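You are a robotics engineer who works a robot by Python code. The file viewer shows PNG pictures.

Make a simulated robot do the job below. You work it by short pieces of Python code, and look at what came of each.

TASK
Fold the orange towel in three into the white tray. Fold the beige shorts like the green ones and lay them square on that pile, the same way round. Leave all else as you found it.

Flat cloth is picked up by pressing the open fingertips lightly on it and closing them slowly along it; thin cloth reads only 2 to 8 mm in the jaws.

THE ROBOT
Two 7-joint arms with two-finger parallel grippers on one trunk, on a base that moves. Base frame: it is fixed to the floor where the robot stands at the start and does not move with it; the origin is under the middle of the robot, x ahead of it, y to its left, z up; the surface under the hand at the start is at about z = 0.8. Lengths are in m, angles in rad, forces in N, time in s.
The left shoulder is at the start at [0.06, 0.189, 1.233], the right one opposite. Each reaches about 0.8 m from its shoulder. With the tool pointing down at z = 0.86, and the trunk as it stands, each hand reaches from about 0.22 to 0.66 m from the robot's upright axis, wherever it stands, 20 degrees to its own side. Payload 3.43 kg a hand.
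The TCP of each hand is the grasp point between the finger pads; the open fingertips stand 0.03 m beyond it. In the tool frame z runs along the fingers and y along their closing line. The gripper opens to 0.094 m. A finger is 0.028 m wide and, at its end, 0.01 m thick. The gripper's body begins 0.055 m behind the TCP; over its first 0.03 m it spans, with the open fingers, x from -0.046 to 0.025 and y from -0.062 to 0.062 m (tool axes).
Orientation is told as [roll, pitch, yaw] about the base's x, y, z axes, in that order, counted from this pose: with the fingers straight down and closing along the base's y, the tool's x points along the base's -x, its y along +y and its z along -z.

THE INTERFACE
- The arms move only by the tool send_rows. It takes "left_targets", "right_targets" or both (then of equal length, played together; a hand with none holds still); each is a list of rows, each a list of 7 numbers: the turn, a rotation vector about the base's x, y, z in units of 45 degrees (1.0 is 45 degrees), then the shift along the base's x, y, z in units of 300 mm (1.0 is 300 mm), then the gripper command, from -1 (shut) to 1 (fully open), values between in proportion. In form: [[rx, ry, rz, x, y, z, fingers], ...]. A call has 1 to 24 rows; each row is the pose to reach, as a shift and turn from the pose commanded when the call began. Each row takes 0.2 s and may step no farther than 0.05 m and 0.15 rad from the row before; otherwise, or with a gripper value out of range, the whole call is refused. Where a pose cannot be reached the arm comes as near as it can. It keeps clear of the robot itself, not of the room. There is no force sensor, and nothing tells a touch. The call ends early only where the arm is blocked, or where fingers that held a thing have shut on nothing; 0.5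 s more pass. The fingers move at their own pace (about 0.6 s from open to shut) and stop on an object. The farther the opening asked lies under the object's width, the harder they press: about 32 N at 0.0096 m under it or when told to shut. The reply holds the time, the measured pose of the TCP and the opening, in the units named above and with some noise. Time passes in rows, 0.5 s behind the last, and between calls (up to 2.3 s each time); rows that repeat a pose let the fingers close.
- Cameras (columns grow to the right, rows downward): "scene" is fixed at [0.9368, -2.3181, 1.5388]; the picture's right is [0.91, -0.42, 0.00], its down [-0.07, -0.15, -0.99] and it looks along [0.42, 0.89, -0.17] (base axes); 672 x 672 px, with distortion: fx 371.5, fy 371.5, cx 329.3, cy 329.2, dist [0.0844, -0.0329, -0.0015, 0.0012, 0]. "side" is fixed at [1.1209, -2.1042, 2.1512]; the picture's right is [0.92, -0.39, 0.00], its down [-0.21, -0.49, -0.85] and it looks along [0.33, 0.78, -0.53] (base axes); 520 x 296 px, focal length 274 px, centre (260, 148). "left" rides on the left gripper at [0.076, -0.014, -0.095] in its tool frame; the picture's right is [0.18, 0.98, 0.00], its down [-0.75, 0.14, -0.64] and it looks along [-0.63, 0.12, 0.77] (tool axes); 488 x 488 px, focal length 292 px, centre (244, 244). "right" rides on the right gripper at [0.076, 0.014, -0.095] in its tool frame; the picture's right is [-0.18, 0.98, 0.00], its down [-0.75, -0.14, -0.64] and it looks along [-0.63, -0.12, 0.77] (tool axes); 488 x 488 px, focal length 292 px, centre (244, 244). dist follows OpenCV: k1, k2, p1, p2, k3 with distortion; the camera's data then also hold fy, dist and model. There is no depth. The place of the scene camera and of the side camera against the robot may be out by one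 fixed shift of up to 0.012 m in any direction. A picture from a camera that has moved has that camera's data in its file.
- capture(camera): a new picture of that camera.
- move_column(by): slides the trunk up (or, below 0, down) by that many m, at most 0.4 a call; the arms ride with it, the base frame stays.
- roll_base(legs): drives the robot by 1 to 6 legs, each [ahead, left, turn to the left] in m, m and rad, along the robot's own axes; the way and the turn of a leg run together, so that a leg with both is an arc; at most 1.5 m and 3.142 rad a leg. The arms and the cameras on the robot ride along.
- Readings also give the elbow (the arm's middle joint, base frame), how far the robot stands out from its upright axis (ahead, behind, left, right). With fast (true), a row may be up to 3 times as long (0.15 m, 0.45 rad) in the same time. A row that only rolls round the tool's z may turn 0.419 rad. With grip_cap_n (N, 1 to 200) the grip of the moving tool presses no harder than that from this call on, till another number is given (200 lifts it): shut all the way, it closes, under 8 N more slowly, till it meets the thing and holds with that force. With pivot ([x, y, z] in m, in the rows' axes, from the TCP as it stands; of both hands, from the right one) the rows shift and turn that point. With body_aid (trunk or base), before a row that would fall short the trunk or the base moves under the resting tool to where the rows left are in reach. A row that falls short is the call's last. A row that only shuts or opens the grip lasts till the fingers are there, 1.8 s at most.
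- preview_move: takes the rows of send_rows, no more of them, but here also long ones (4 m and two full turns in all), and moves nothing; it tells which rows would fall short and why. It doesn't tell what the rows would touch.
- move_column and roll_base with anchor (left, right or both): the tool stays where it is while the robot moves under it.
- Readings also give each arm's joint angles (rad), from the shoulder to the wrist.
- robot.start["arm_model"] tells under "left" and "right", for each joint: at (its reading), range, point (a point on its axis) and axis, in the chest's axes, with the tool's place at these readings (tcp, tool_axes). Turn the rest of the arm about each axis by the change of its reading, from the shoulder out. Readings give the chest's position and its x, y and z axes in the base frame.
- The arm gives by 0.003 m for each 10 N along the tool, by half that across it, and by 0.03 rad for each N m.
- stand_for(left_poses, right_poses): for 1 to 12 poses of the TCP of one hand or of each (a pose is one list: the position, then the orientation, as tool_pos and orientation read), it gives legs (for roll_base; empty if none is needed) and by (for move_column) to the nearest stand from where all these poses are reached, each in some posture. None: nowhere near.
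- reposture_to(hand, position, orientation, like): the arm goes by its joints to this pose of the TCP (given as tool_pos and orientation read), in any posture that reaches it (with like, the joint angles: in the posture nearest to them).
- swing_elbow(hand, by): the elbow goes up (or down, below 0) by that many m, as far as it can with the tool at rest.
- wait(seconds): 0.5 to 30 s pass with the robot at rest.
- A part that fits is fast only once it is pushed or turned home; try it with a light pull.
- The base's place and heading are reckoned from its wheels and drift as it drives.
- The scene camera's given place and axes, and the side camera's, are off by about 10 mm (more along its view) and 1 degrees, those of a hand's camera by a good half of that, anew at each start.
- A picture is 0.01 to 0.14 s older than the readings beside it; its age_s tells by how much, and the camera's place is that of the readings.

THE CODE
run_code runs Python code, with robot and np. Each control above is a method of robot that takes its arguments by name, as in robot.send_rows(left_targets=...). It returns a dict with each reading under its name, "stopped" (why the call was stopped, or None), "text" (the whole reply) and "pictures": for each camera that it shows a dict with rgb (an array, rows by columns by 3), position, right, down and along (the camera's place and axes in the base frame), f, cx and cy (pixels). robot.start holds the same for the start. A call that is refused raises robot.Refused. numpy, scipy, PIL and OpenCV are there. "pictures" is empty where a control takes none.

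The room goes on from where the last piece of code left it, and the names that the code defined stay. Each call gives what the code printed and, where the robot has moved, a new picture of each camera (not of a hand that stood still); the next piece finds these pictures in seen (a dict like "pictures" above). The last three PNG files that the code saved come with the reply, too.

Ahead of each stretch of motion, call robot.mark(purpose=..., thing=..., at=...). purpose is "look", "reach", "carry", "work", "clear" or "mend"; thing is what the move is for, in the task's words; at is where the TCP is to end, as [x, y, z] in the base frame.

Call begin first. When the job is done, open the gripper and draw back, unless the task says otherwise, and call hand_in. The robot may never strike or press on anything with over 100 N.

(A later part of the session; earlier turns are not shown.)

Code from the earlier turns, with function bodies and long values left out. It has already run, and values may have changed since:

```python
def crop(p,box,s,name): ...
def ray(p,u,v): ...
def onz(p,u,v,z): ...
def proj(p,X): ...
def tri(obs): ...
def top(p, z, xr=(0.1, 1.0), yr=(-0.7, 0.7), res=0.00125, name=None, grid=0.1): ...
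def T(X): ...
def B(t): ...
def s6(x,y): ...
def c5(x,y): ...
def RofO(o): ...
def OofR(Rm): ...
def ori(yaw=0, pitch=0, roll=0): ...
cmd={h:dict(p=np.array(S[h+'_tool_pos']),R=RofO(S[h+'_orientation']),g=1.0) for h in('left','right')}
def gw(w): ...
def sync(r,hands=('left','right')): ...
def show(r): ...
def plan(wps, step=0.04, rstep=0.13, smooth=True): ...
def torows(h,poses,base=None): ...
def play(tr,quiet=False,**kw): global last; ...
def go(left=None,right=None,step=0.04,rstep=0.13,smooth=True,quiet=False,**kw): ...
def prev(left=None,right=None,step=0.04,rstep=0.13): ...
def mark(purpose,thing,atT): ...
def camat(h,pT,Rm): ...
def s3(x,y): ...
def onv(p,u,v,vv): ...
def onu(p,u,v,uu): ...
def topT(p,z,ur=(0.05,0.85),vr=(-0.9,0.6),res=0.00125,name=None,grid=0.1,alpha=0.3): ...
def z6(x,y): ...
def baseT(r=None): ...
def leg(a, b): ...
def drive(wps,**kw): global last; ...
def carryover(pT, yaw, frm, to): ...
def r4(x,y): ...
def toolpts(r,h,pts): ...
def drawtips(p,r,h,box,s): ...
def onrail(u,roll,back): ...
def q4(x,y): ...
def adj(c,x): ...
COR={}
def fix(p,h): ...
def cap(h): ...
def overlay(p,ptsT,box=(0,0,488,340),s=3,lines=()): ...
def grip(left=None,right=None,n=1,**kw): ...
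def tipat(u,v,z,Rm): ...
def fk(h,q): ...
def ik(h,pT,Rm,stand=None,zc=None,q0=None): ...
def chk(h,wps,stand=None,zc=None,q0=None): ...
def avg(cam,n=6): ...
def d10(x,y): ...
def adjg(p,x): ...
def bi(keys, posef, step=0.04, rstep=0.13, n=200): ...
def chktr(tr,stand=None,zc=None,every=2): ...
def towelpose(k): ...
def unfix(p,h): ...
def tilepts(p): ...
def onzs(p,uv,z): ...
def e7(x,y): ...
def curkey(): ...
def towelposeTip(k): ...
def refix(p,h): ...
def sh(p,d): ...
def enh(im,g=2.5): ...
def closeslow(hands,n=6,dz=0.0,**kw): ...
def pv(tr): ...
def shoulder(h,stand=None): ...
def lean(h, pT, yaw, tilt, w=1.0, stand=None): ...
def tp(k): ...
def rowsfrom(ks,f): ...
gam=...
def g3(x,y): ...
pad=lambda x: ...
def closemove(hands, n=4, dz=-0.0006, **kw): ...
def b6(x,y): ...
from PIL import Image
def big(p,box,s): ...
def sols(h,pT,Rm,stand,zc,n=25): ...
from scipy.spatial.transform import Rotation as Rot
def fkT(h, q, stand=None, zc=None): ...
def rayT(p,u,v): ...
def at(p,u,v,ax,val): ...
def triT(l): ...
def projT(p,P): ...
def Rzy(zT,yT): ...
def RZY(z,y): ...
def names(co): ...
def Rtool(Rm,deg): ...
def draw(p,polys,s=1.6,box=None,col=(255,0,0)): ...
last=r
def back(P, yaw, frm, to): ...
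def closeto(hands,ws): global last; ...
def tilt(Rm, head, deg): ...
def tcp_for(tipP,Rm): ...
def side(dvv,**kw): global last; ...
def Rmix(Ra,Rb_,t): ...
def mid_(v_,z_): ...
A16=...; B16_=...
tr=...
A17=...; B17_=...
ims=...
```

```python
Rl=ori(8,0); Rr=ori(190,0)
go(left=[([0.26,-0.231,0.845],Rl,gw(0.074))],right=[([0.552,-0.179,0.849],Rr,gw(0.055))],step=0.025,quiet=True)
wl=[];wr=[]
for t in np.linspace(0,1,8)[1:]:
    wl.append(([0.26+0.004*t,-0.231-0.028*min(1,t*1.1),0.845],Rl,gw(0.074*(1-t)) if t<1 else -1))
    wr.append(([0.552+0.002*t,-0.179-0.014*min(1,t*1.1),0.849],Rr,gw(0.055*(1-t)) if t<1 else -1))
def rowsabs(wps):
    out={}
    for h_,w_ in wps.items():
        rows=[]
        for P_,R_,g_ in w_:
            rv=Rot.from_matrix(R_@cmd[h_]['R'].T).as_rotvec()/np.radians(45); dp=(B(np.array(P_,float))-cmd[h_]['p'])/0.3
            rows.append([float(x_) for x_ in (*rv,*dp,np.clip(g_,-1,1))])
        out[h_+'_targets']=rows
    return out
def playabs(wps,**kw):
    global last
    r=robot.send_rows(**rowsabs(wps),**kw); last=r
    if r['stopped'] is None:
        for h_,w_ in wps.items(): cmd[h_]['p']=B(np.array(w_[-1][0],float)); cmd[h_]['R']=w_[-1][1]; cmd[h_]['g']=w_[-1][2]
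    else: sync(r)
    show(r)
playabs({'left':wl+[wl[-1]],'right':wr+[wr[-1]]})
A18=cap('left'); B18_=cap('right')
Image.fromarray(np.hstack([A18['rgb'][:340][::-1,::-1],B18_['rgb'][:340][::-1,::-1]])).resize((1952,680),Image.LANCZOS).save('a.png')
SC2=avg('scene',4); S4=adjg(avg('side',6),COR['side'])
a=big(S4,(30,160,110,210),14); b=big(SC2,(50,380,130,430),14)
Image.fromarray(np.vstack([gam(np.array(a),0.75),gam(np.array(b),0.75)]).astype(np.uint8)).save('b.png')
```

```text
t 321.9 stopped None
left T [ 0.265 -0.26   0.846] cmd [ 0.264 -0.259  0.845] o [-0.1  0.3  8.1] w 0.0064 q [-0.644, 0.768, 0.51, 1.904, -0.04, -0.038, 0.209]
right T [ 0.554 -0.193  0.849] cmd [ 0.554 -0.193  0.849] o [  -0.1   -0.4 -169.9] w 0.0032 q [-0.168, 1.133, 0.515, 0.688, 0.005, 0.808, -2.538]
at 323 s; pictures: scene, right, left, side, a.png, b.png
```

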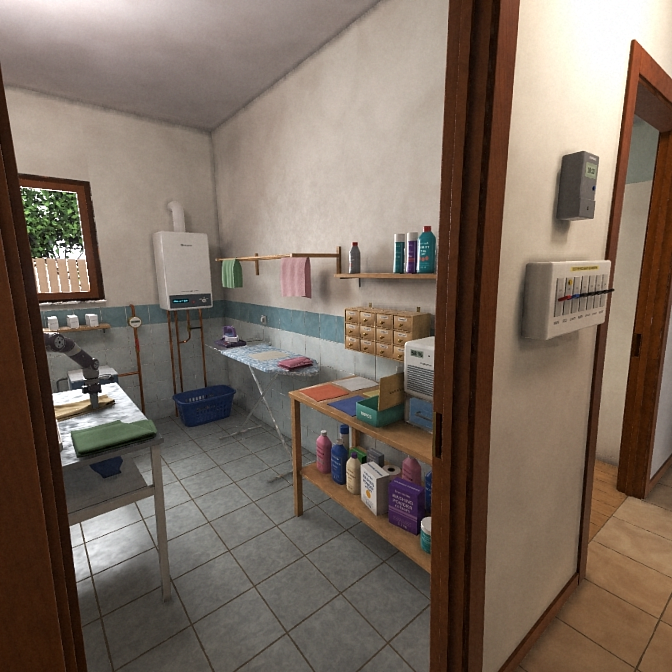

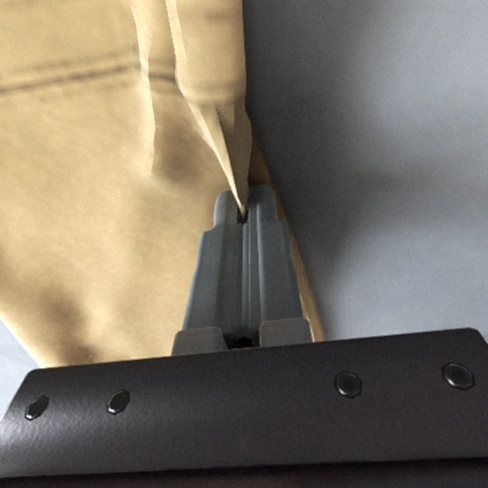

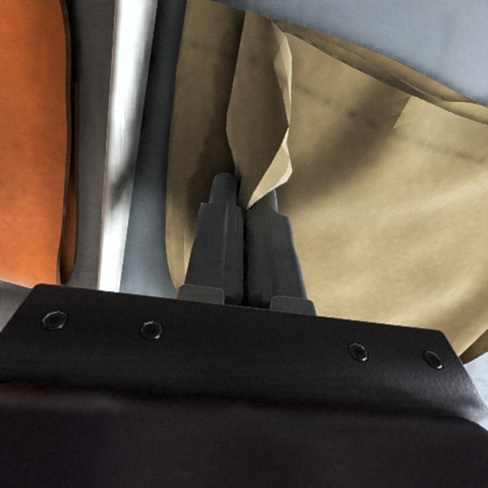

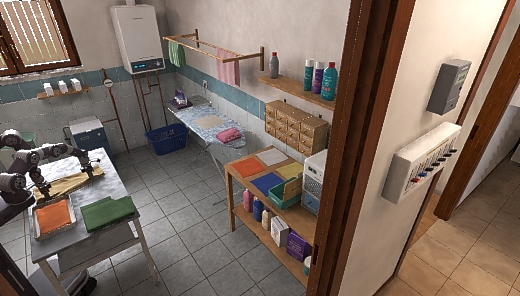

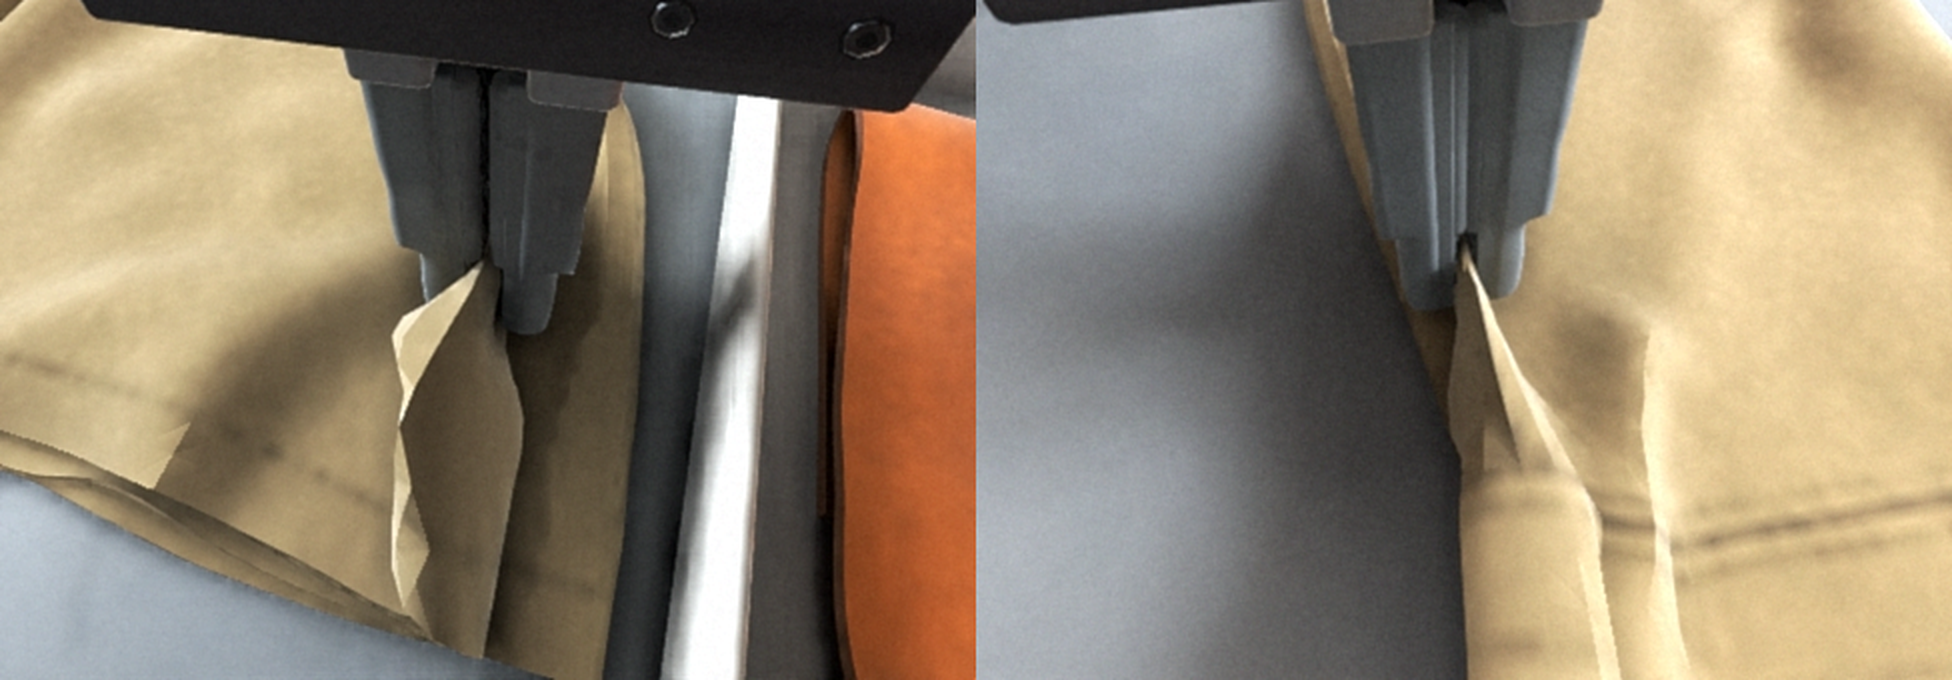

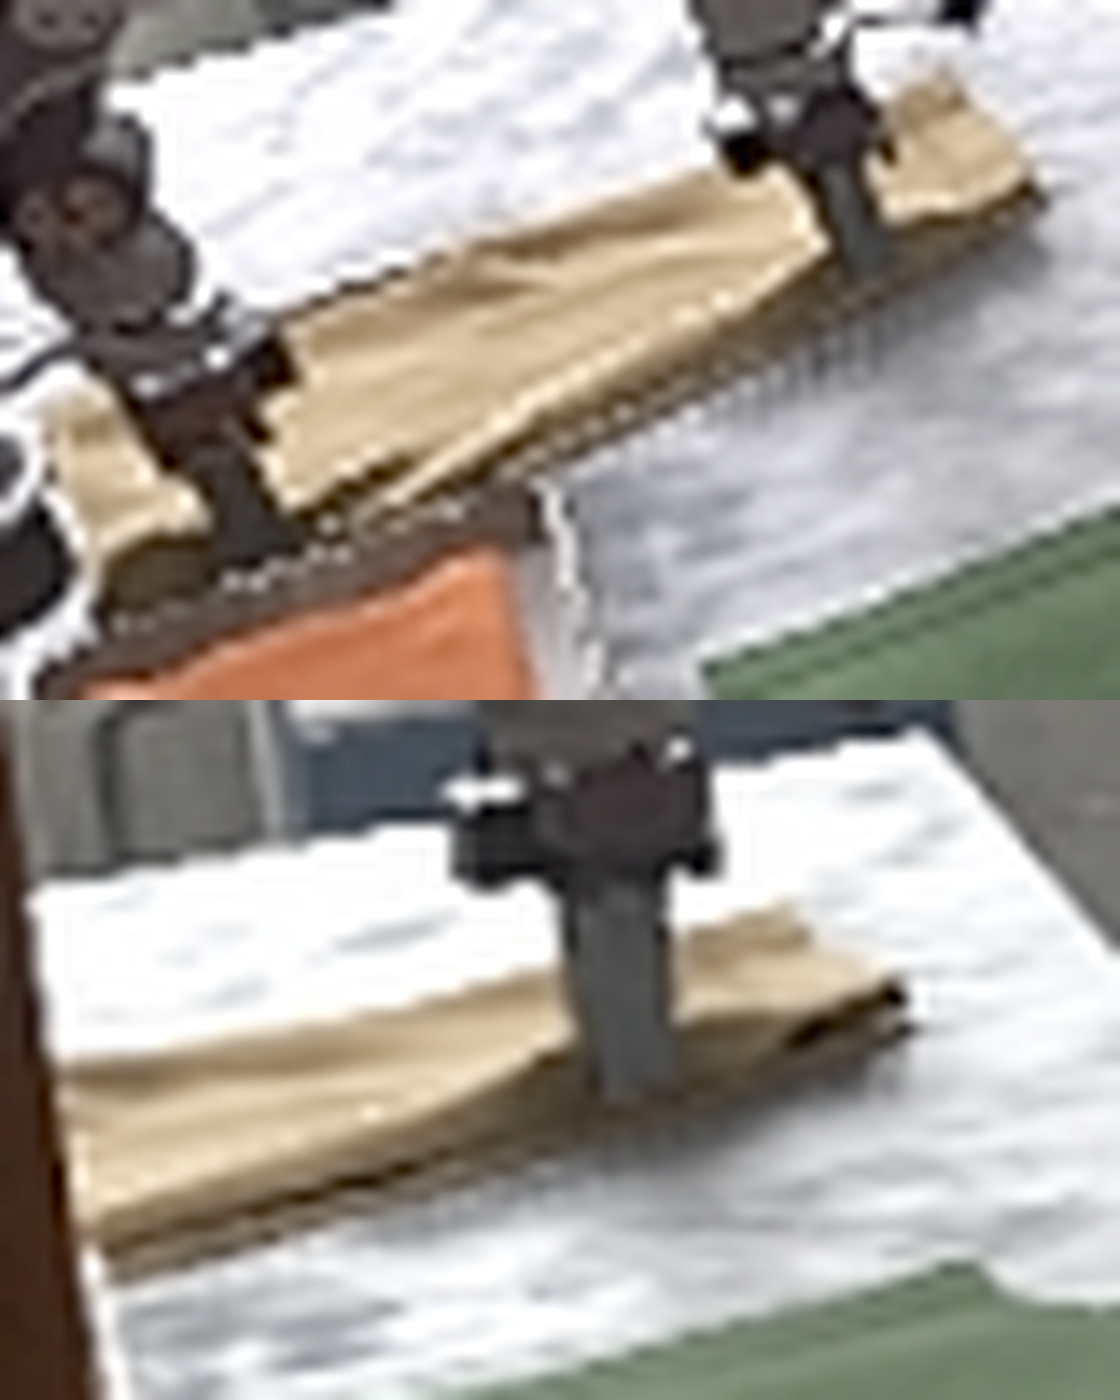

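```python
Rl=ori(6,0)
def RRt(deg,hd=58,yaw=186): return tilt(ori(yaw,0),hd,deg)
wl=[([0.261,-0.215,0.90],Rl,-1),([0.258,-0.15,0.965],Rl,-1),([0.254,-0.06,1.038],Rl,-1),([0.25,0.005,1.052],Rl,-1)]
wr=[(tcp_for(P_,RRt(d_,h_)),RRt(d_,h_),-1) for P_,d_,h_ in [([0.553,-0.16,0.86],8,48),([0.551,-0.11,0.91],17,52),([0.548,-0.035,0.965],28,56),([0.545,0.022,0.974],36,58)]]
tr=plan({'left':wl,'right':wr},0.028,0.11); chktr(tr)
if pv(tr):
    play(tr)
    A19=cap('left'); B19_=cap('right')
    Image.fromarray(np.hstack([A19['rgb'][:340][::-1,::-1],B19_['rgb'][:340][::-1,::-1]])).resize((1952,680),Image.LANCZOS).save('a.png')
    SC2=avg('scene',4); S4=adjg(avg('side',6),COR['side'])
    a=big(S4,(20,145,110,205),12); b=big(SC2,(45,365,135,425),12)
    Image.fromarray(np.vstack([gam(np.array(a),0.75),gam(np.array(b),0.75)]).astype(np.uint8)).save('b.png')
```

```text
left 13 rows; end q [ 0.13  0.44  0.19  1.85  0.    0.66 -0.64] short: []
right 13 rows; end q [-0.41  0.99  0.49  0.6  -0.02  0.44 -2.21] short: []
13 every row is in reach
t 326.4 stopped None
left T [0.25  0.005 1.052] cmd [0.25  0.005 1.052] o [ 0.  -0.1  6.2] w 0.0064 q [0.124, 0.422, 0.194, 1.866, 0.0, 0.656, -0.632]
right T [0.536 0.006 0.997] cmd [0.536 0.007 0.998] o [ -29.8   21.  -179.8] w 0.0032 q [-0.403, 0.962, 0.497, 0.637, -0.002, 0.415, -2.225]
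at 327 s; pictures: scene, right, left, side, a.png, b.png
```

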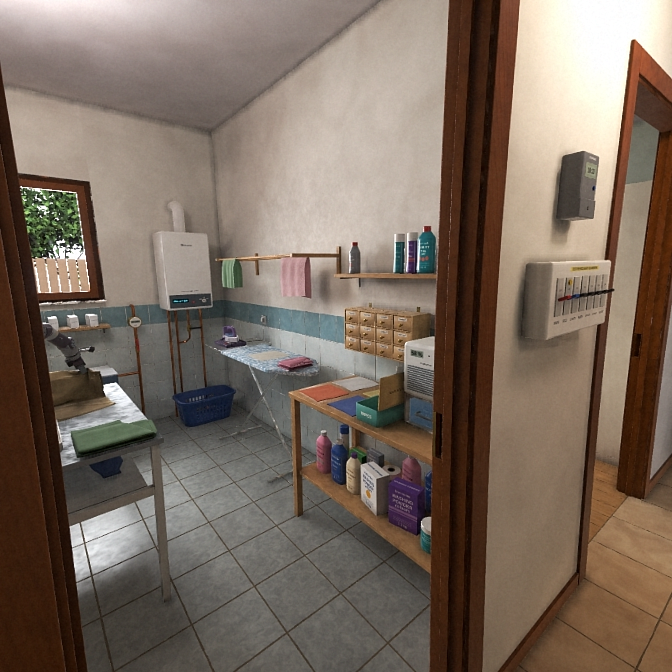

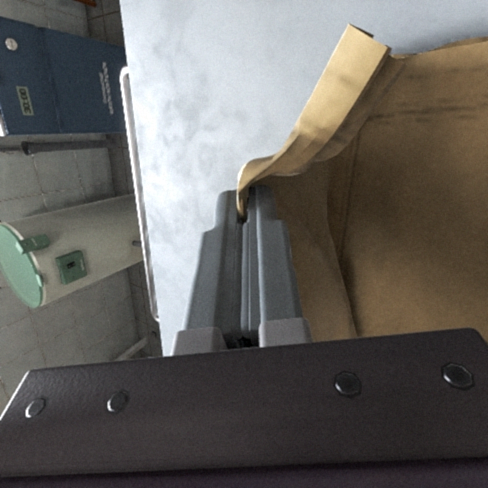

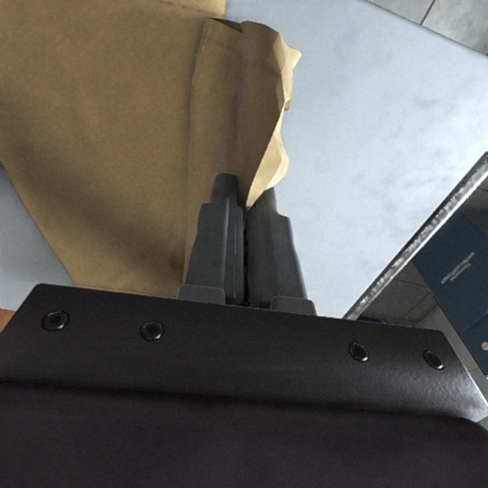

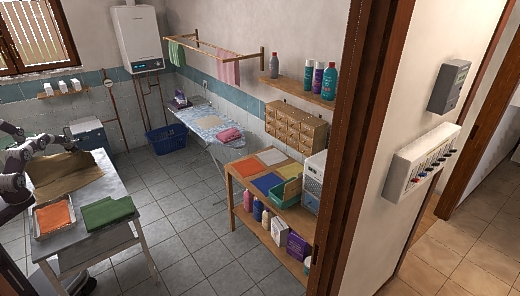

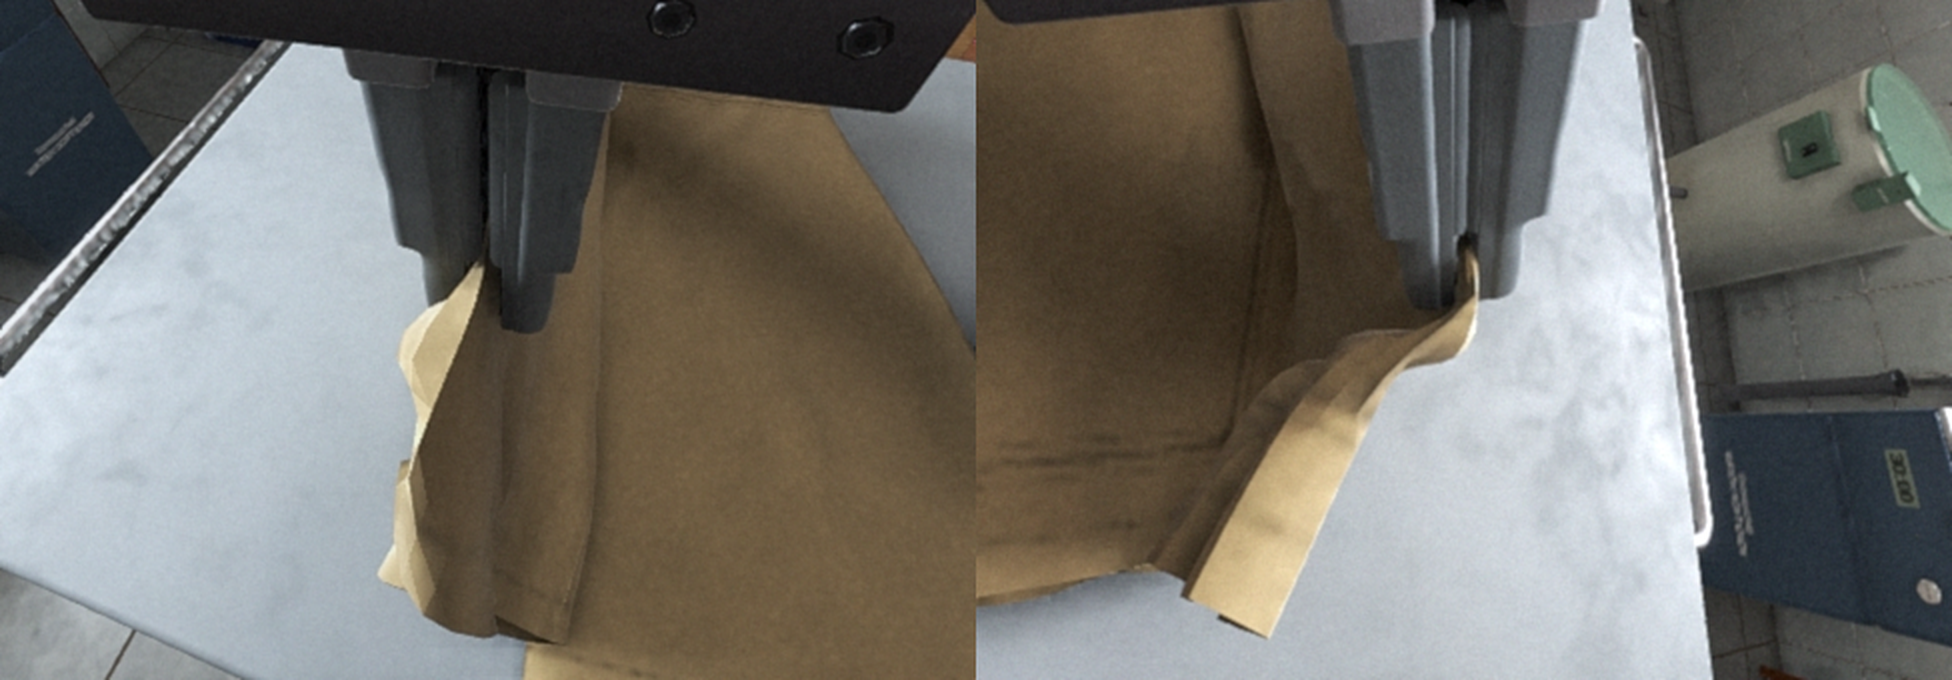

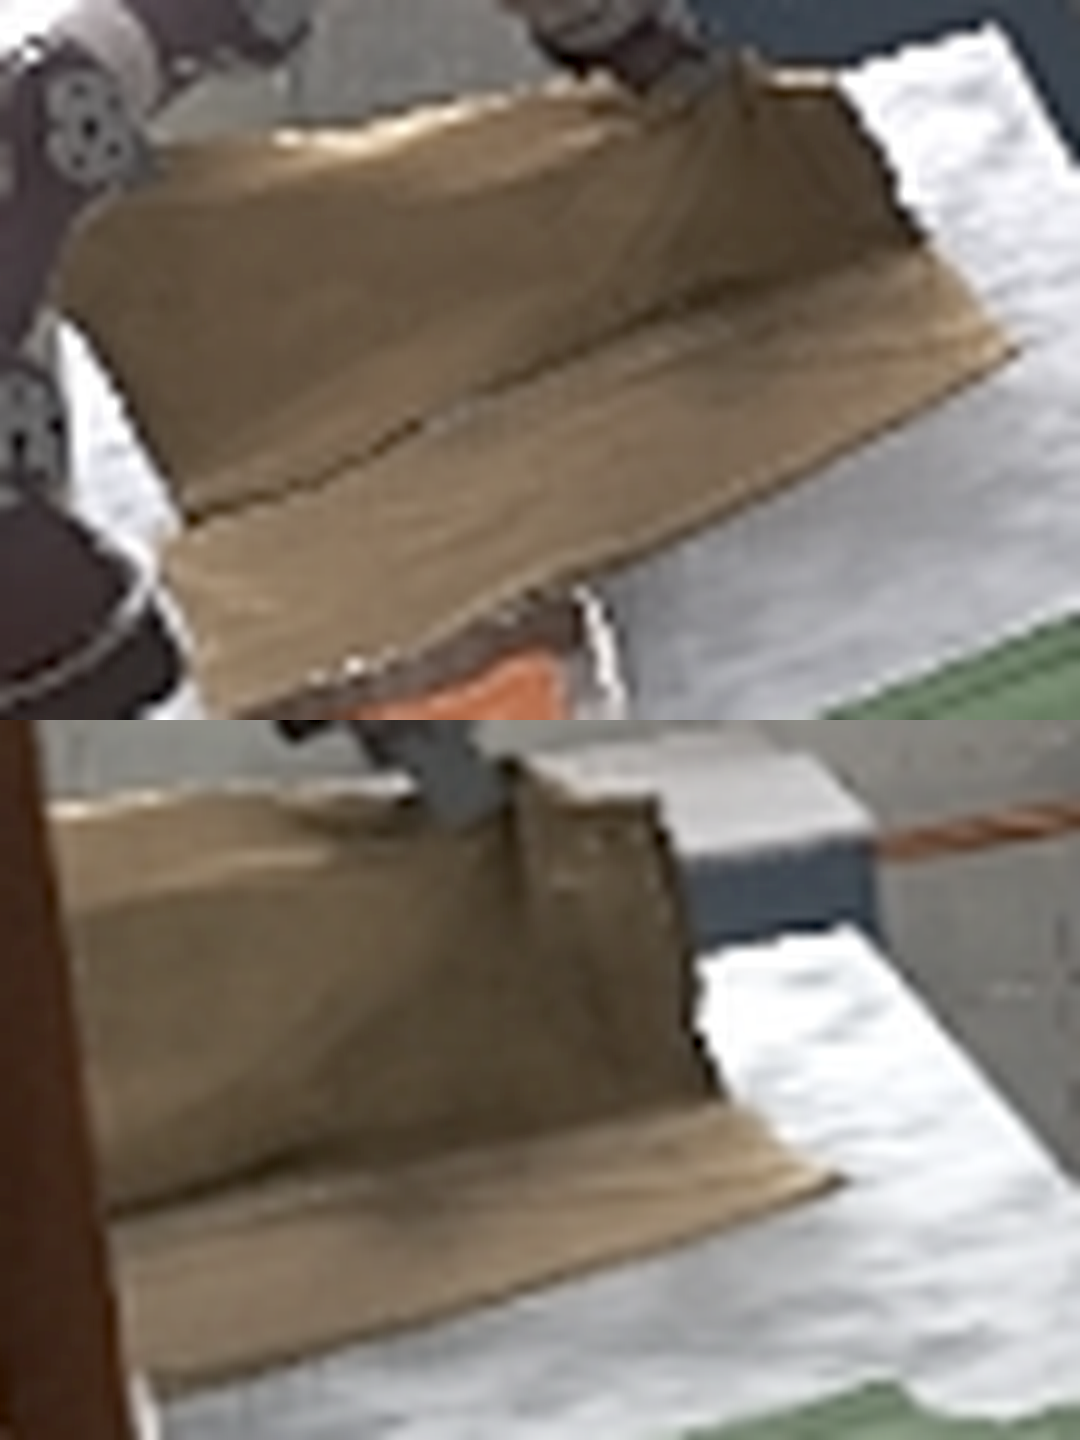

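```python
for px in [(205,20),(188,100),(187,200),(183,285),(226,5),(240,30),(72,285),(0,165)]:
    print(px,at(A19,*px,2,0.81))
for px in [(362,118),(345,240),(357,335),(410,57),(487,38)]:
    print('R',px,at(B19_,*px,2,0.806))
Image.fromarray(gam(np.array(big(A19,(140,0,320,300),4))[::-1,::-1],0.7).astype(np.uint8)).save('a.png')
Image.fromarray(gam(np.array(big(B19_,(230,0,488,350),3.4))[::-1,::-1],0.55).astype(np.uint8)).save('b.png')
```

```text
(205, 20) [ 0.199 -0.044  0.81 ]
(188, 100) [ 0.27  -0.046  0.81 ]
(187, 200) [ 0.392 -0.025  0.81 ]
(183, 285) [ 0.558 -0.001  0.81 ]
(226, 5) [ 0.183 -0.029  0.81 ]
(240, 30) [ 0.196 -0.012  0.81 ]
(72, 285) [ 0.612 -0.179  0.81 ]
(0, 165) [ 0.41  -0.249  0.81 ]
R (362, 118) [0.591 0.012 0.806]
R (345, 240) [0.48  0.011 0.806]
R (357, 335) [ 0.377 -0.016  0.806]
R (410, 57) [ 0.632 -0.016  0.806]
R (487, 38) [ 0.639 -0.06   0.806]
at 327 s; pictures: a.png, b.png
```

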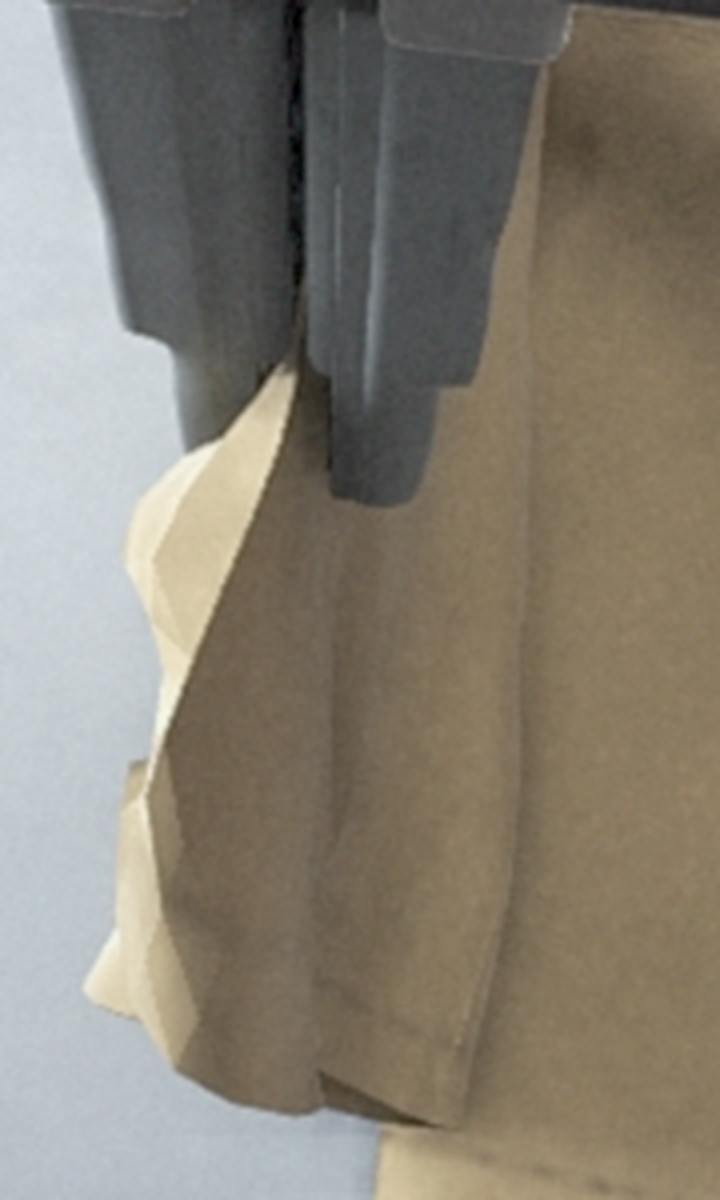

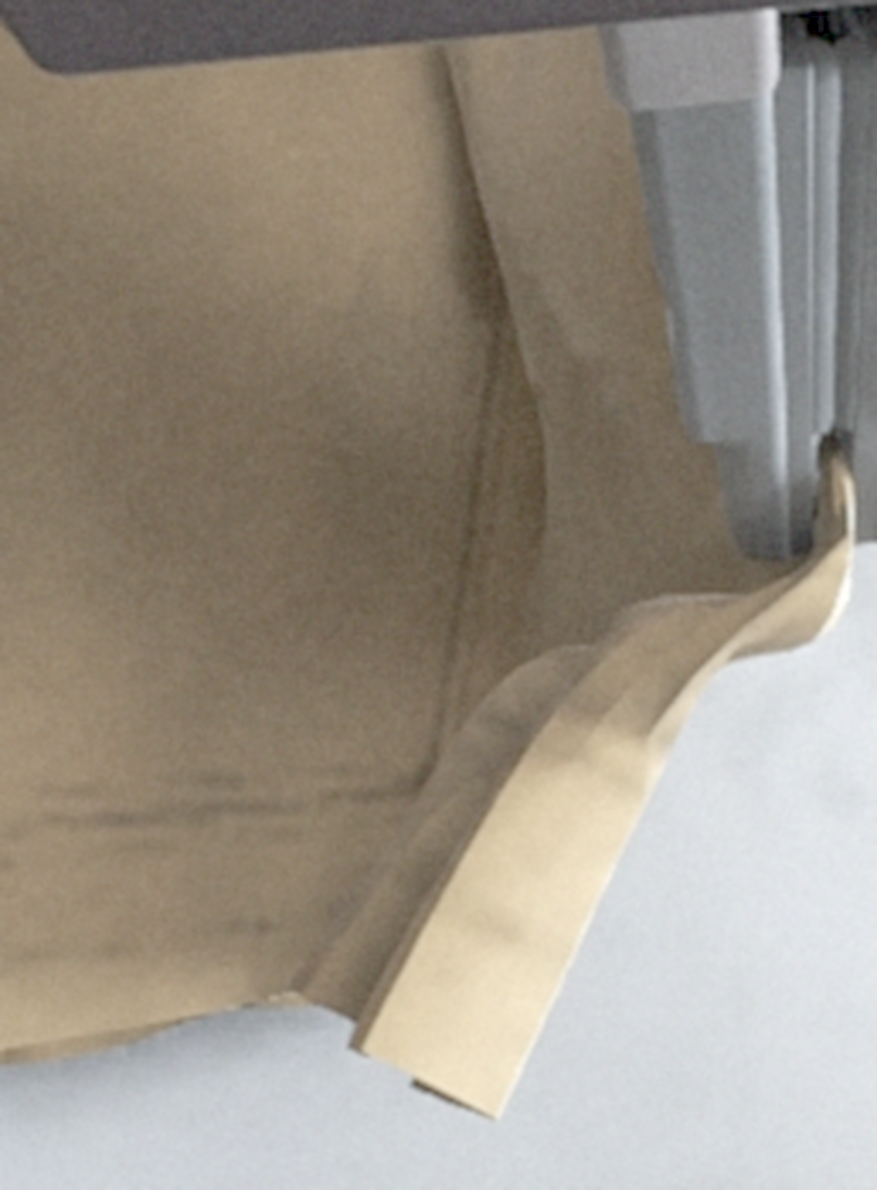

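```python
go(left=[([0.256,0.006,1.074],Rl,-1)],right=[(tcp_for([0.548,0.02,0.981],RRt(36,58)),RRt(36,58),-1)],step=0.012)
A20=cap('left'); B20_=cap('right')
for px in [(205,20),(188,100)]: pass
Image.fromarray(np.hstack([gam(np.array(big(A20,(140,0,320,300),4))[::-1,::-1],0.7),gam(np.array(big(B20_,(230,0,488,300),4))[::-1,::-1],0.55)]).astype(np.uint8)).save('a.png')
S4=adjg(avg('side',6),COR['side']); big(S4,(20,145,110,205),12).save('b.png')
```

```text
t 329.0 stopped None
left T [0.256 0.005 1.075] cmd [0.256 0.006 1.074] o [ 0.  -0.1  6.2] w 0.0064 q [0.112, 0.4, 0.164, 1.843, 0.0, 0.731, -0.62]
right T [0.539 0.003 1.005] cmd [0.539 0.005 1.005] o [ -29.8   20.9 -179.7] w 0.0032 q [-0.394, 0.942, 0.499, 0.648, 0.01, 0.424, -2.243]
at 331 s; pictures: scene, right, left, side, a.png, b.png
```

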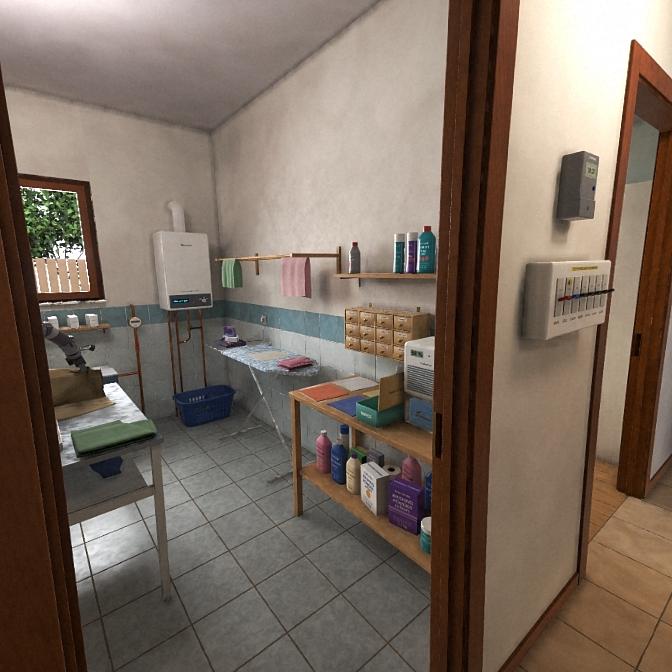

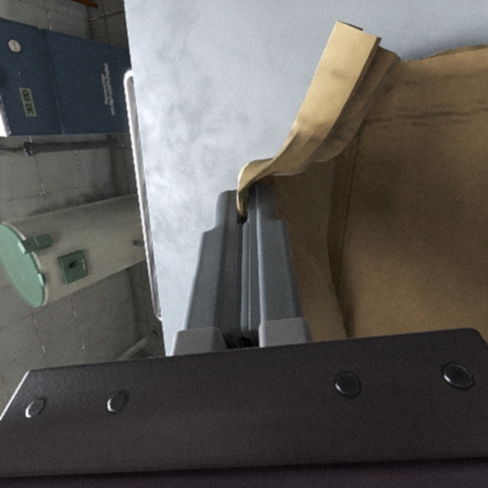

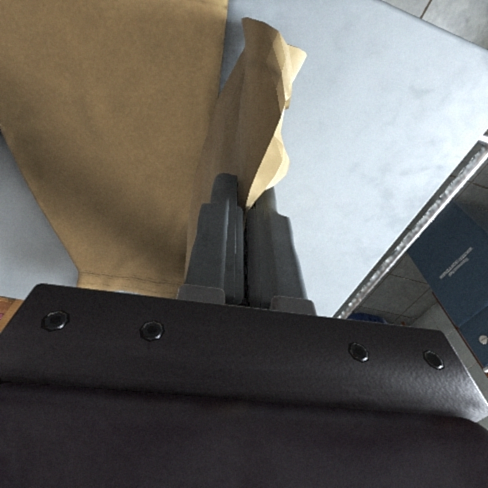

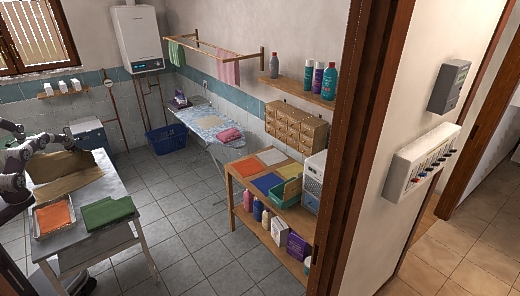

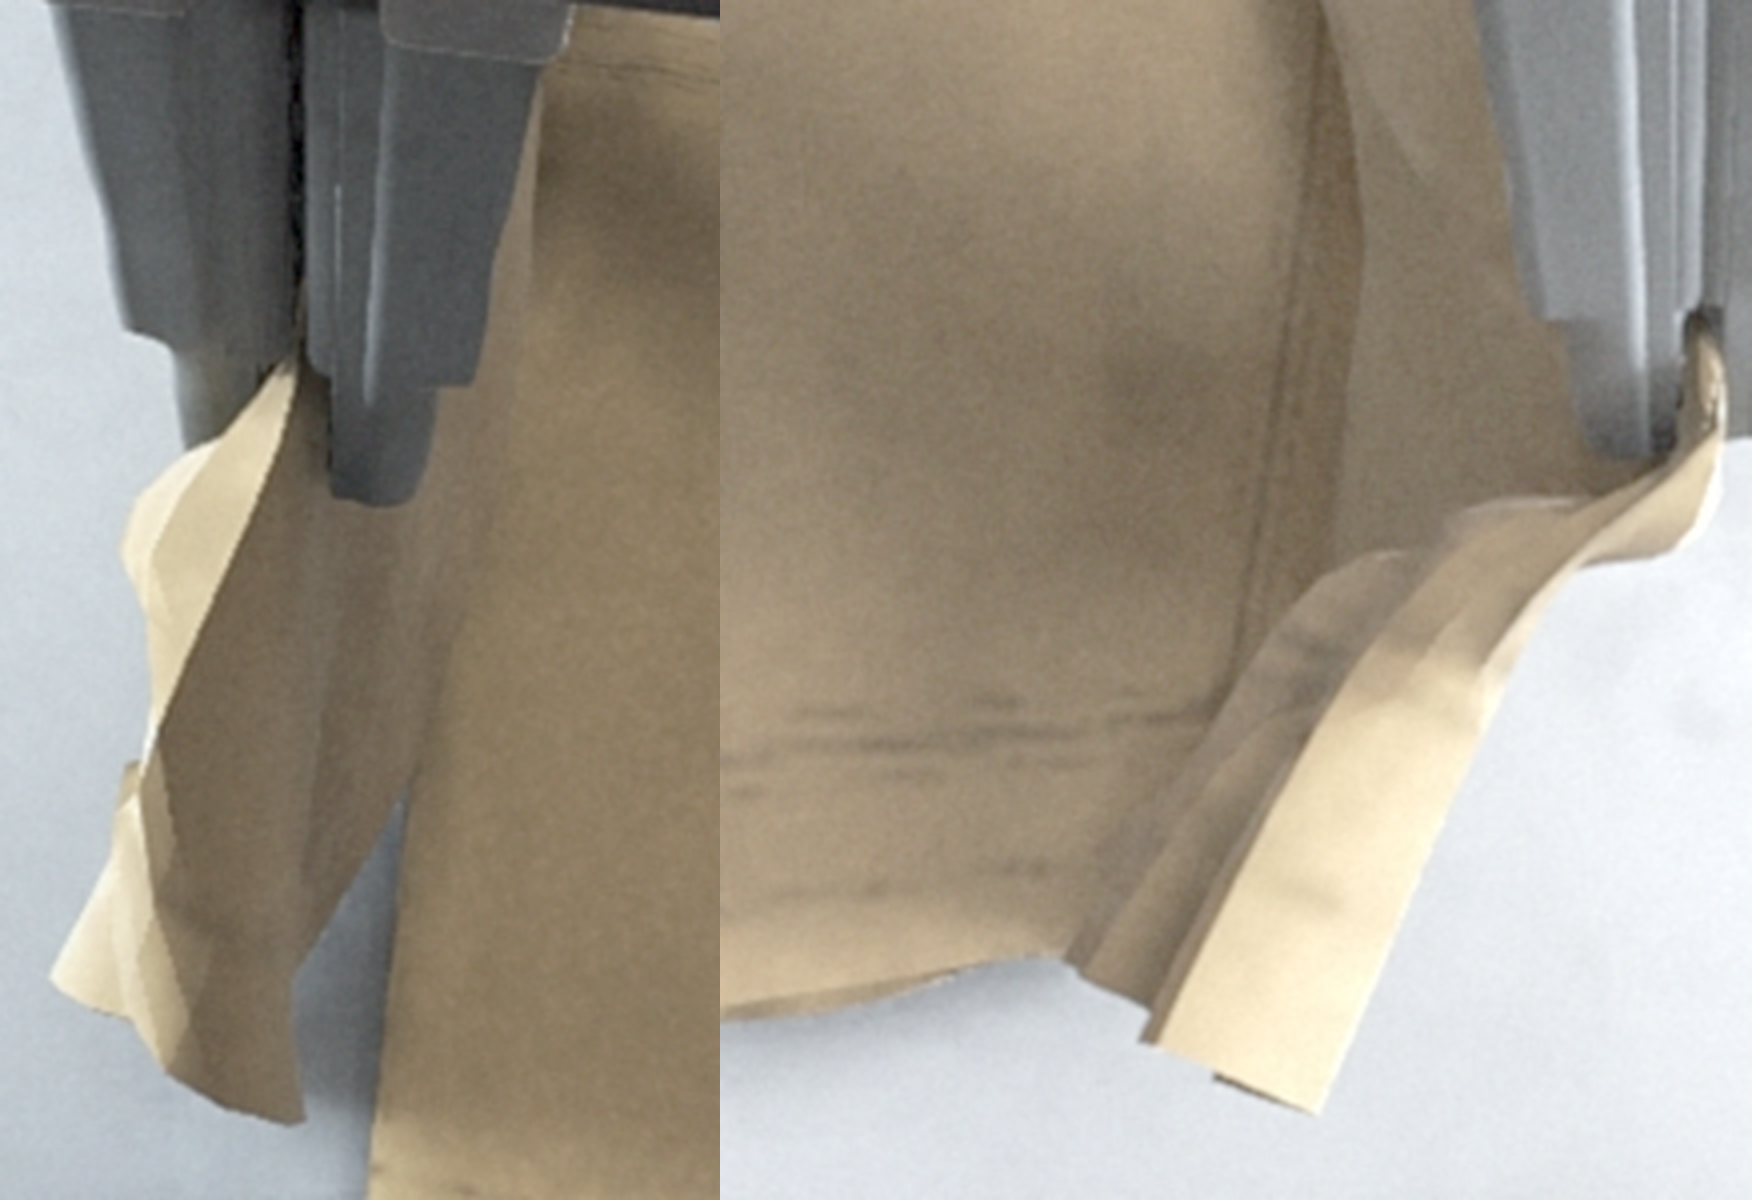

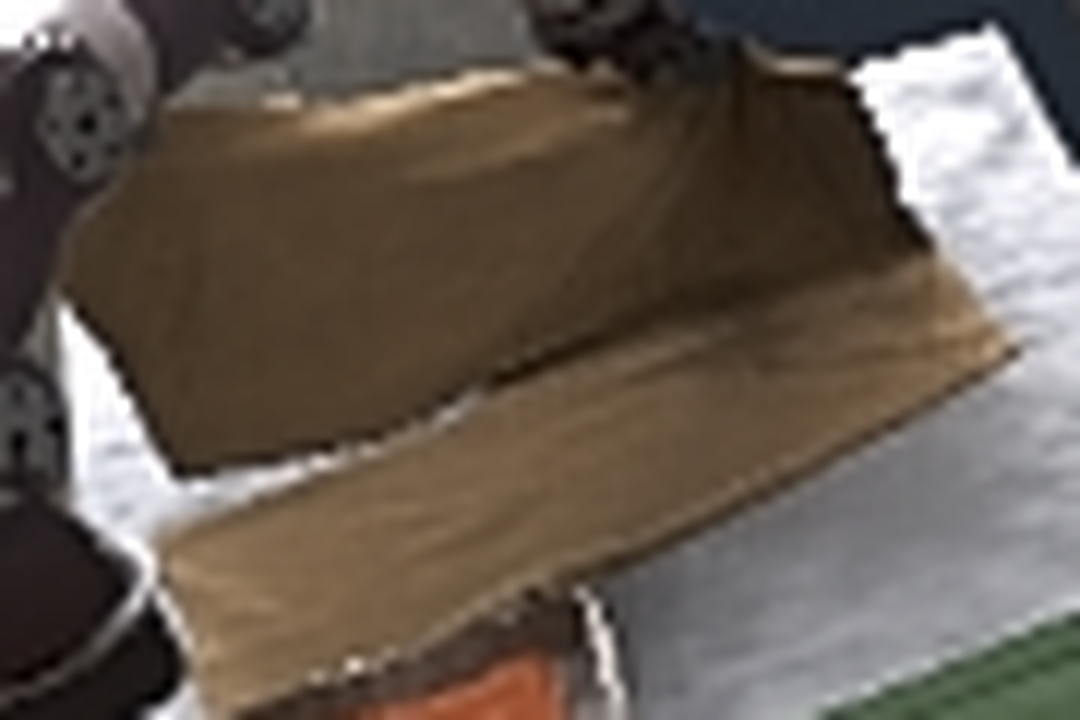

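```python
print(at(A20,218,95,2,0.805),at(A20,228,3,2,0.805),at(A20,0,130,2,0.805),at(A20,80,275,2,0.805))
mark('mend','beige shorts, lay the top half again',[0.262,-0.224,0.85])
Rl=ori(8,0)
wl=[([u_,v_,0.838+h_],Rl,-1) for u_,v_,h_ in [(0.256,-0.045,0.226),(0.257,-0.082,0.175),(0.258,-0.138,0.115),(0.259,-0.19,0.058),(0.26,-0.215,0.028),(0.26,-0.223,0.014)]]
wr=[(tcp_for([u_,v_,0.808+h_],RRt(d_,hd_,188)),RRt(d_,hd_,188),-1) for u_,v_,h_,d_,hd_ in [(0.55,-0.015,0.17,33,58),(0.551,-0.057,0.138,30,58),(0.553,-0.11,0.088,26,58),(0.554,-0.15,0.046,23,60),(0.555,-0.168,0.025,21,60),(0.555,-0.174,0.014,20,60)]]
tr=plan({'left':wl,'right':wr},0.022,0.11); chktr(tr)
if pv(tr):
    play(tr)
    A21=cap('left'); B21_=cap('right')
    Image.fromarray(np.hstack([A21['rgb'][:340][::-1,::-1],B21_['rgb'][:340][::-1,::-1]])).resize((1952,680),Image.LANCZOS).save('a.png')
    SC2=avg('scene',4); S4=adjg(avg('side',6),COR['side'])
    a=big(S4,(30,160,110,210),14); b=big(SC2,(50,380,130,430),14)
    Image.fromarray(np.vstack([gam(np.array(a),0.75),gam(np.array(b),0.75)]).astype(np.uint8)).save('b.png')
```

```text
[ 0.269 -0.018  0.805] [ 0.188 -0.028  0.805] [ 0.386 -0.26   0.805] [ 0.623 -0.177  0.805]
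left 15 rows; end q [-0.51  0.75  0.51  1.92 -0.03 -0.04  0.06] short: []
right 15 rows; end q [-0.15  0.86  0.86  0.81  0.32  0.3  -2.8 ] short: []
15 every row is in reach
t 334.4 stopped None
left T [ 0.26  -0.225  0.853] cmd [ 0.26  -0.223  0.852] o [ 0.  -0.1  8. ] w 0.0061 q [-0.527, 0.712, 0.559, 1.904, 0.037, -0.038, 0.014]
right T [ 0.55  -0.185  0.851] cmd [ 0.55  -0.183  0.85 ] o [ -15.9   12.3 -173.6] w 0.0032 q [-0.15, 0.84, 0.867, 0.827, 0.337, 0.283, -2.826]
at 335 s; pictures: scene, right, left, side, a.png, b.png
```

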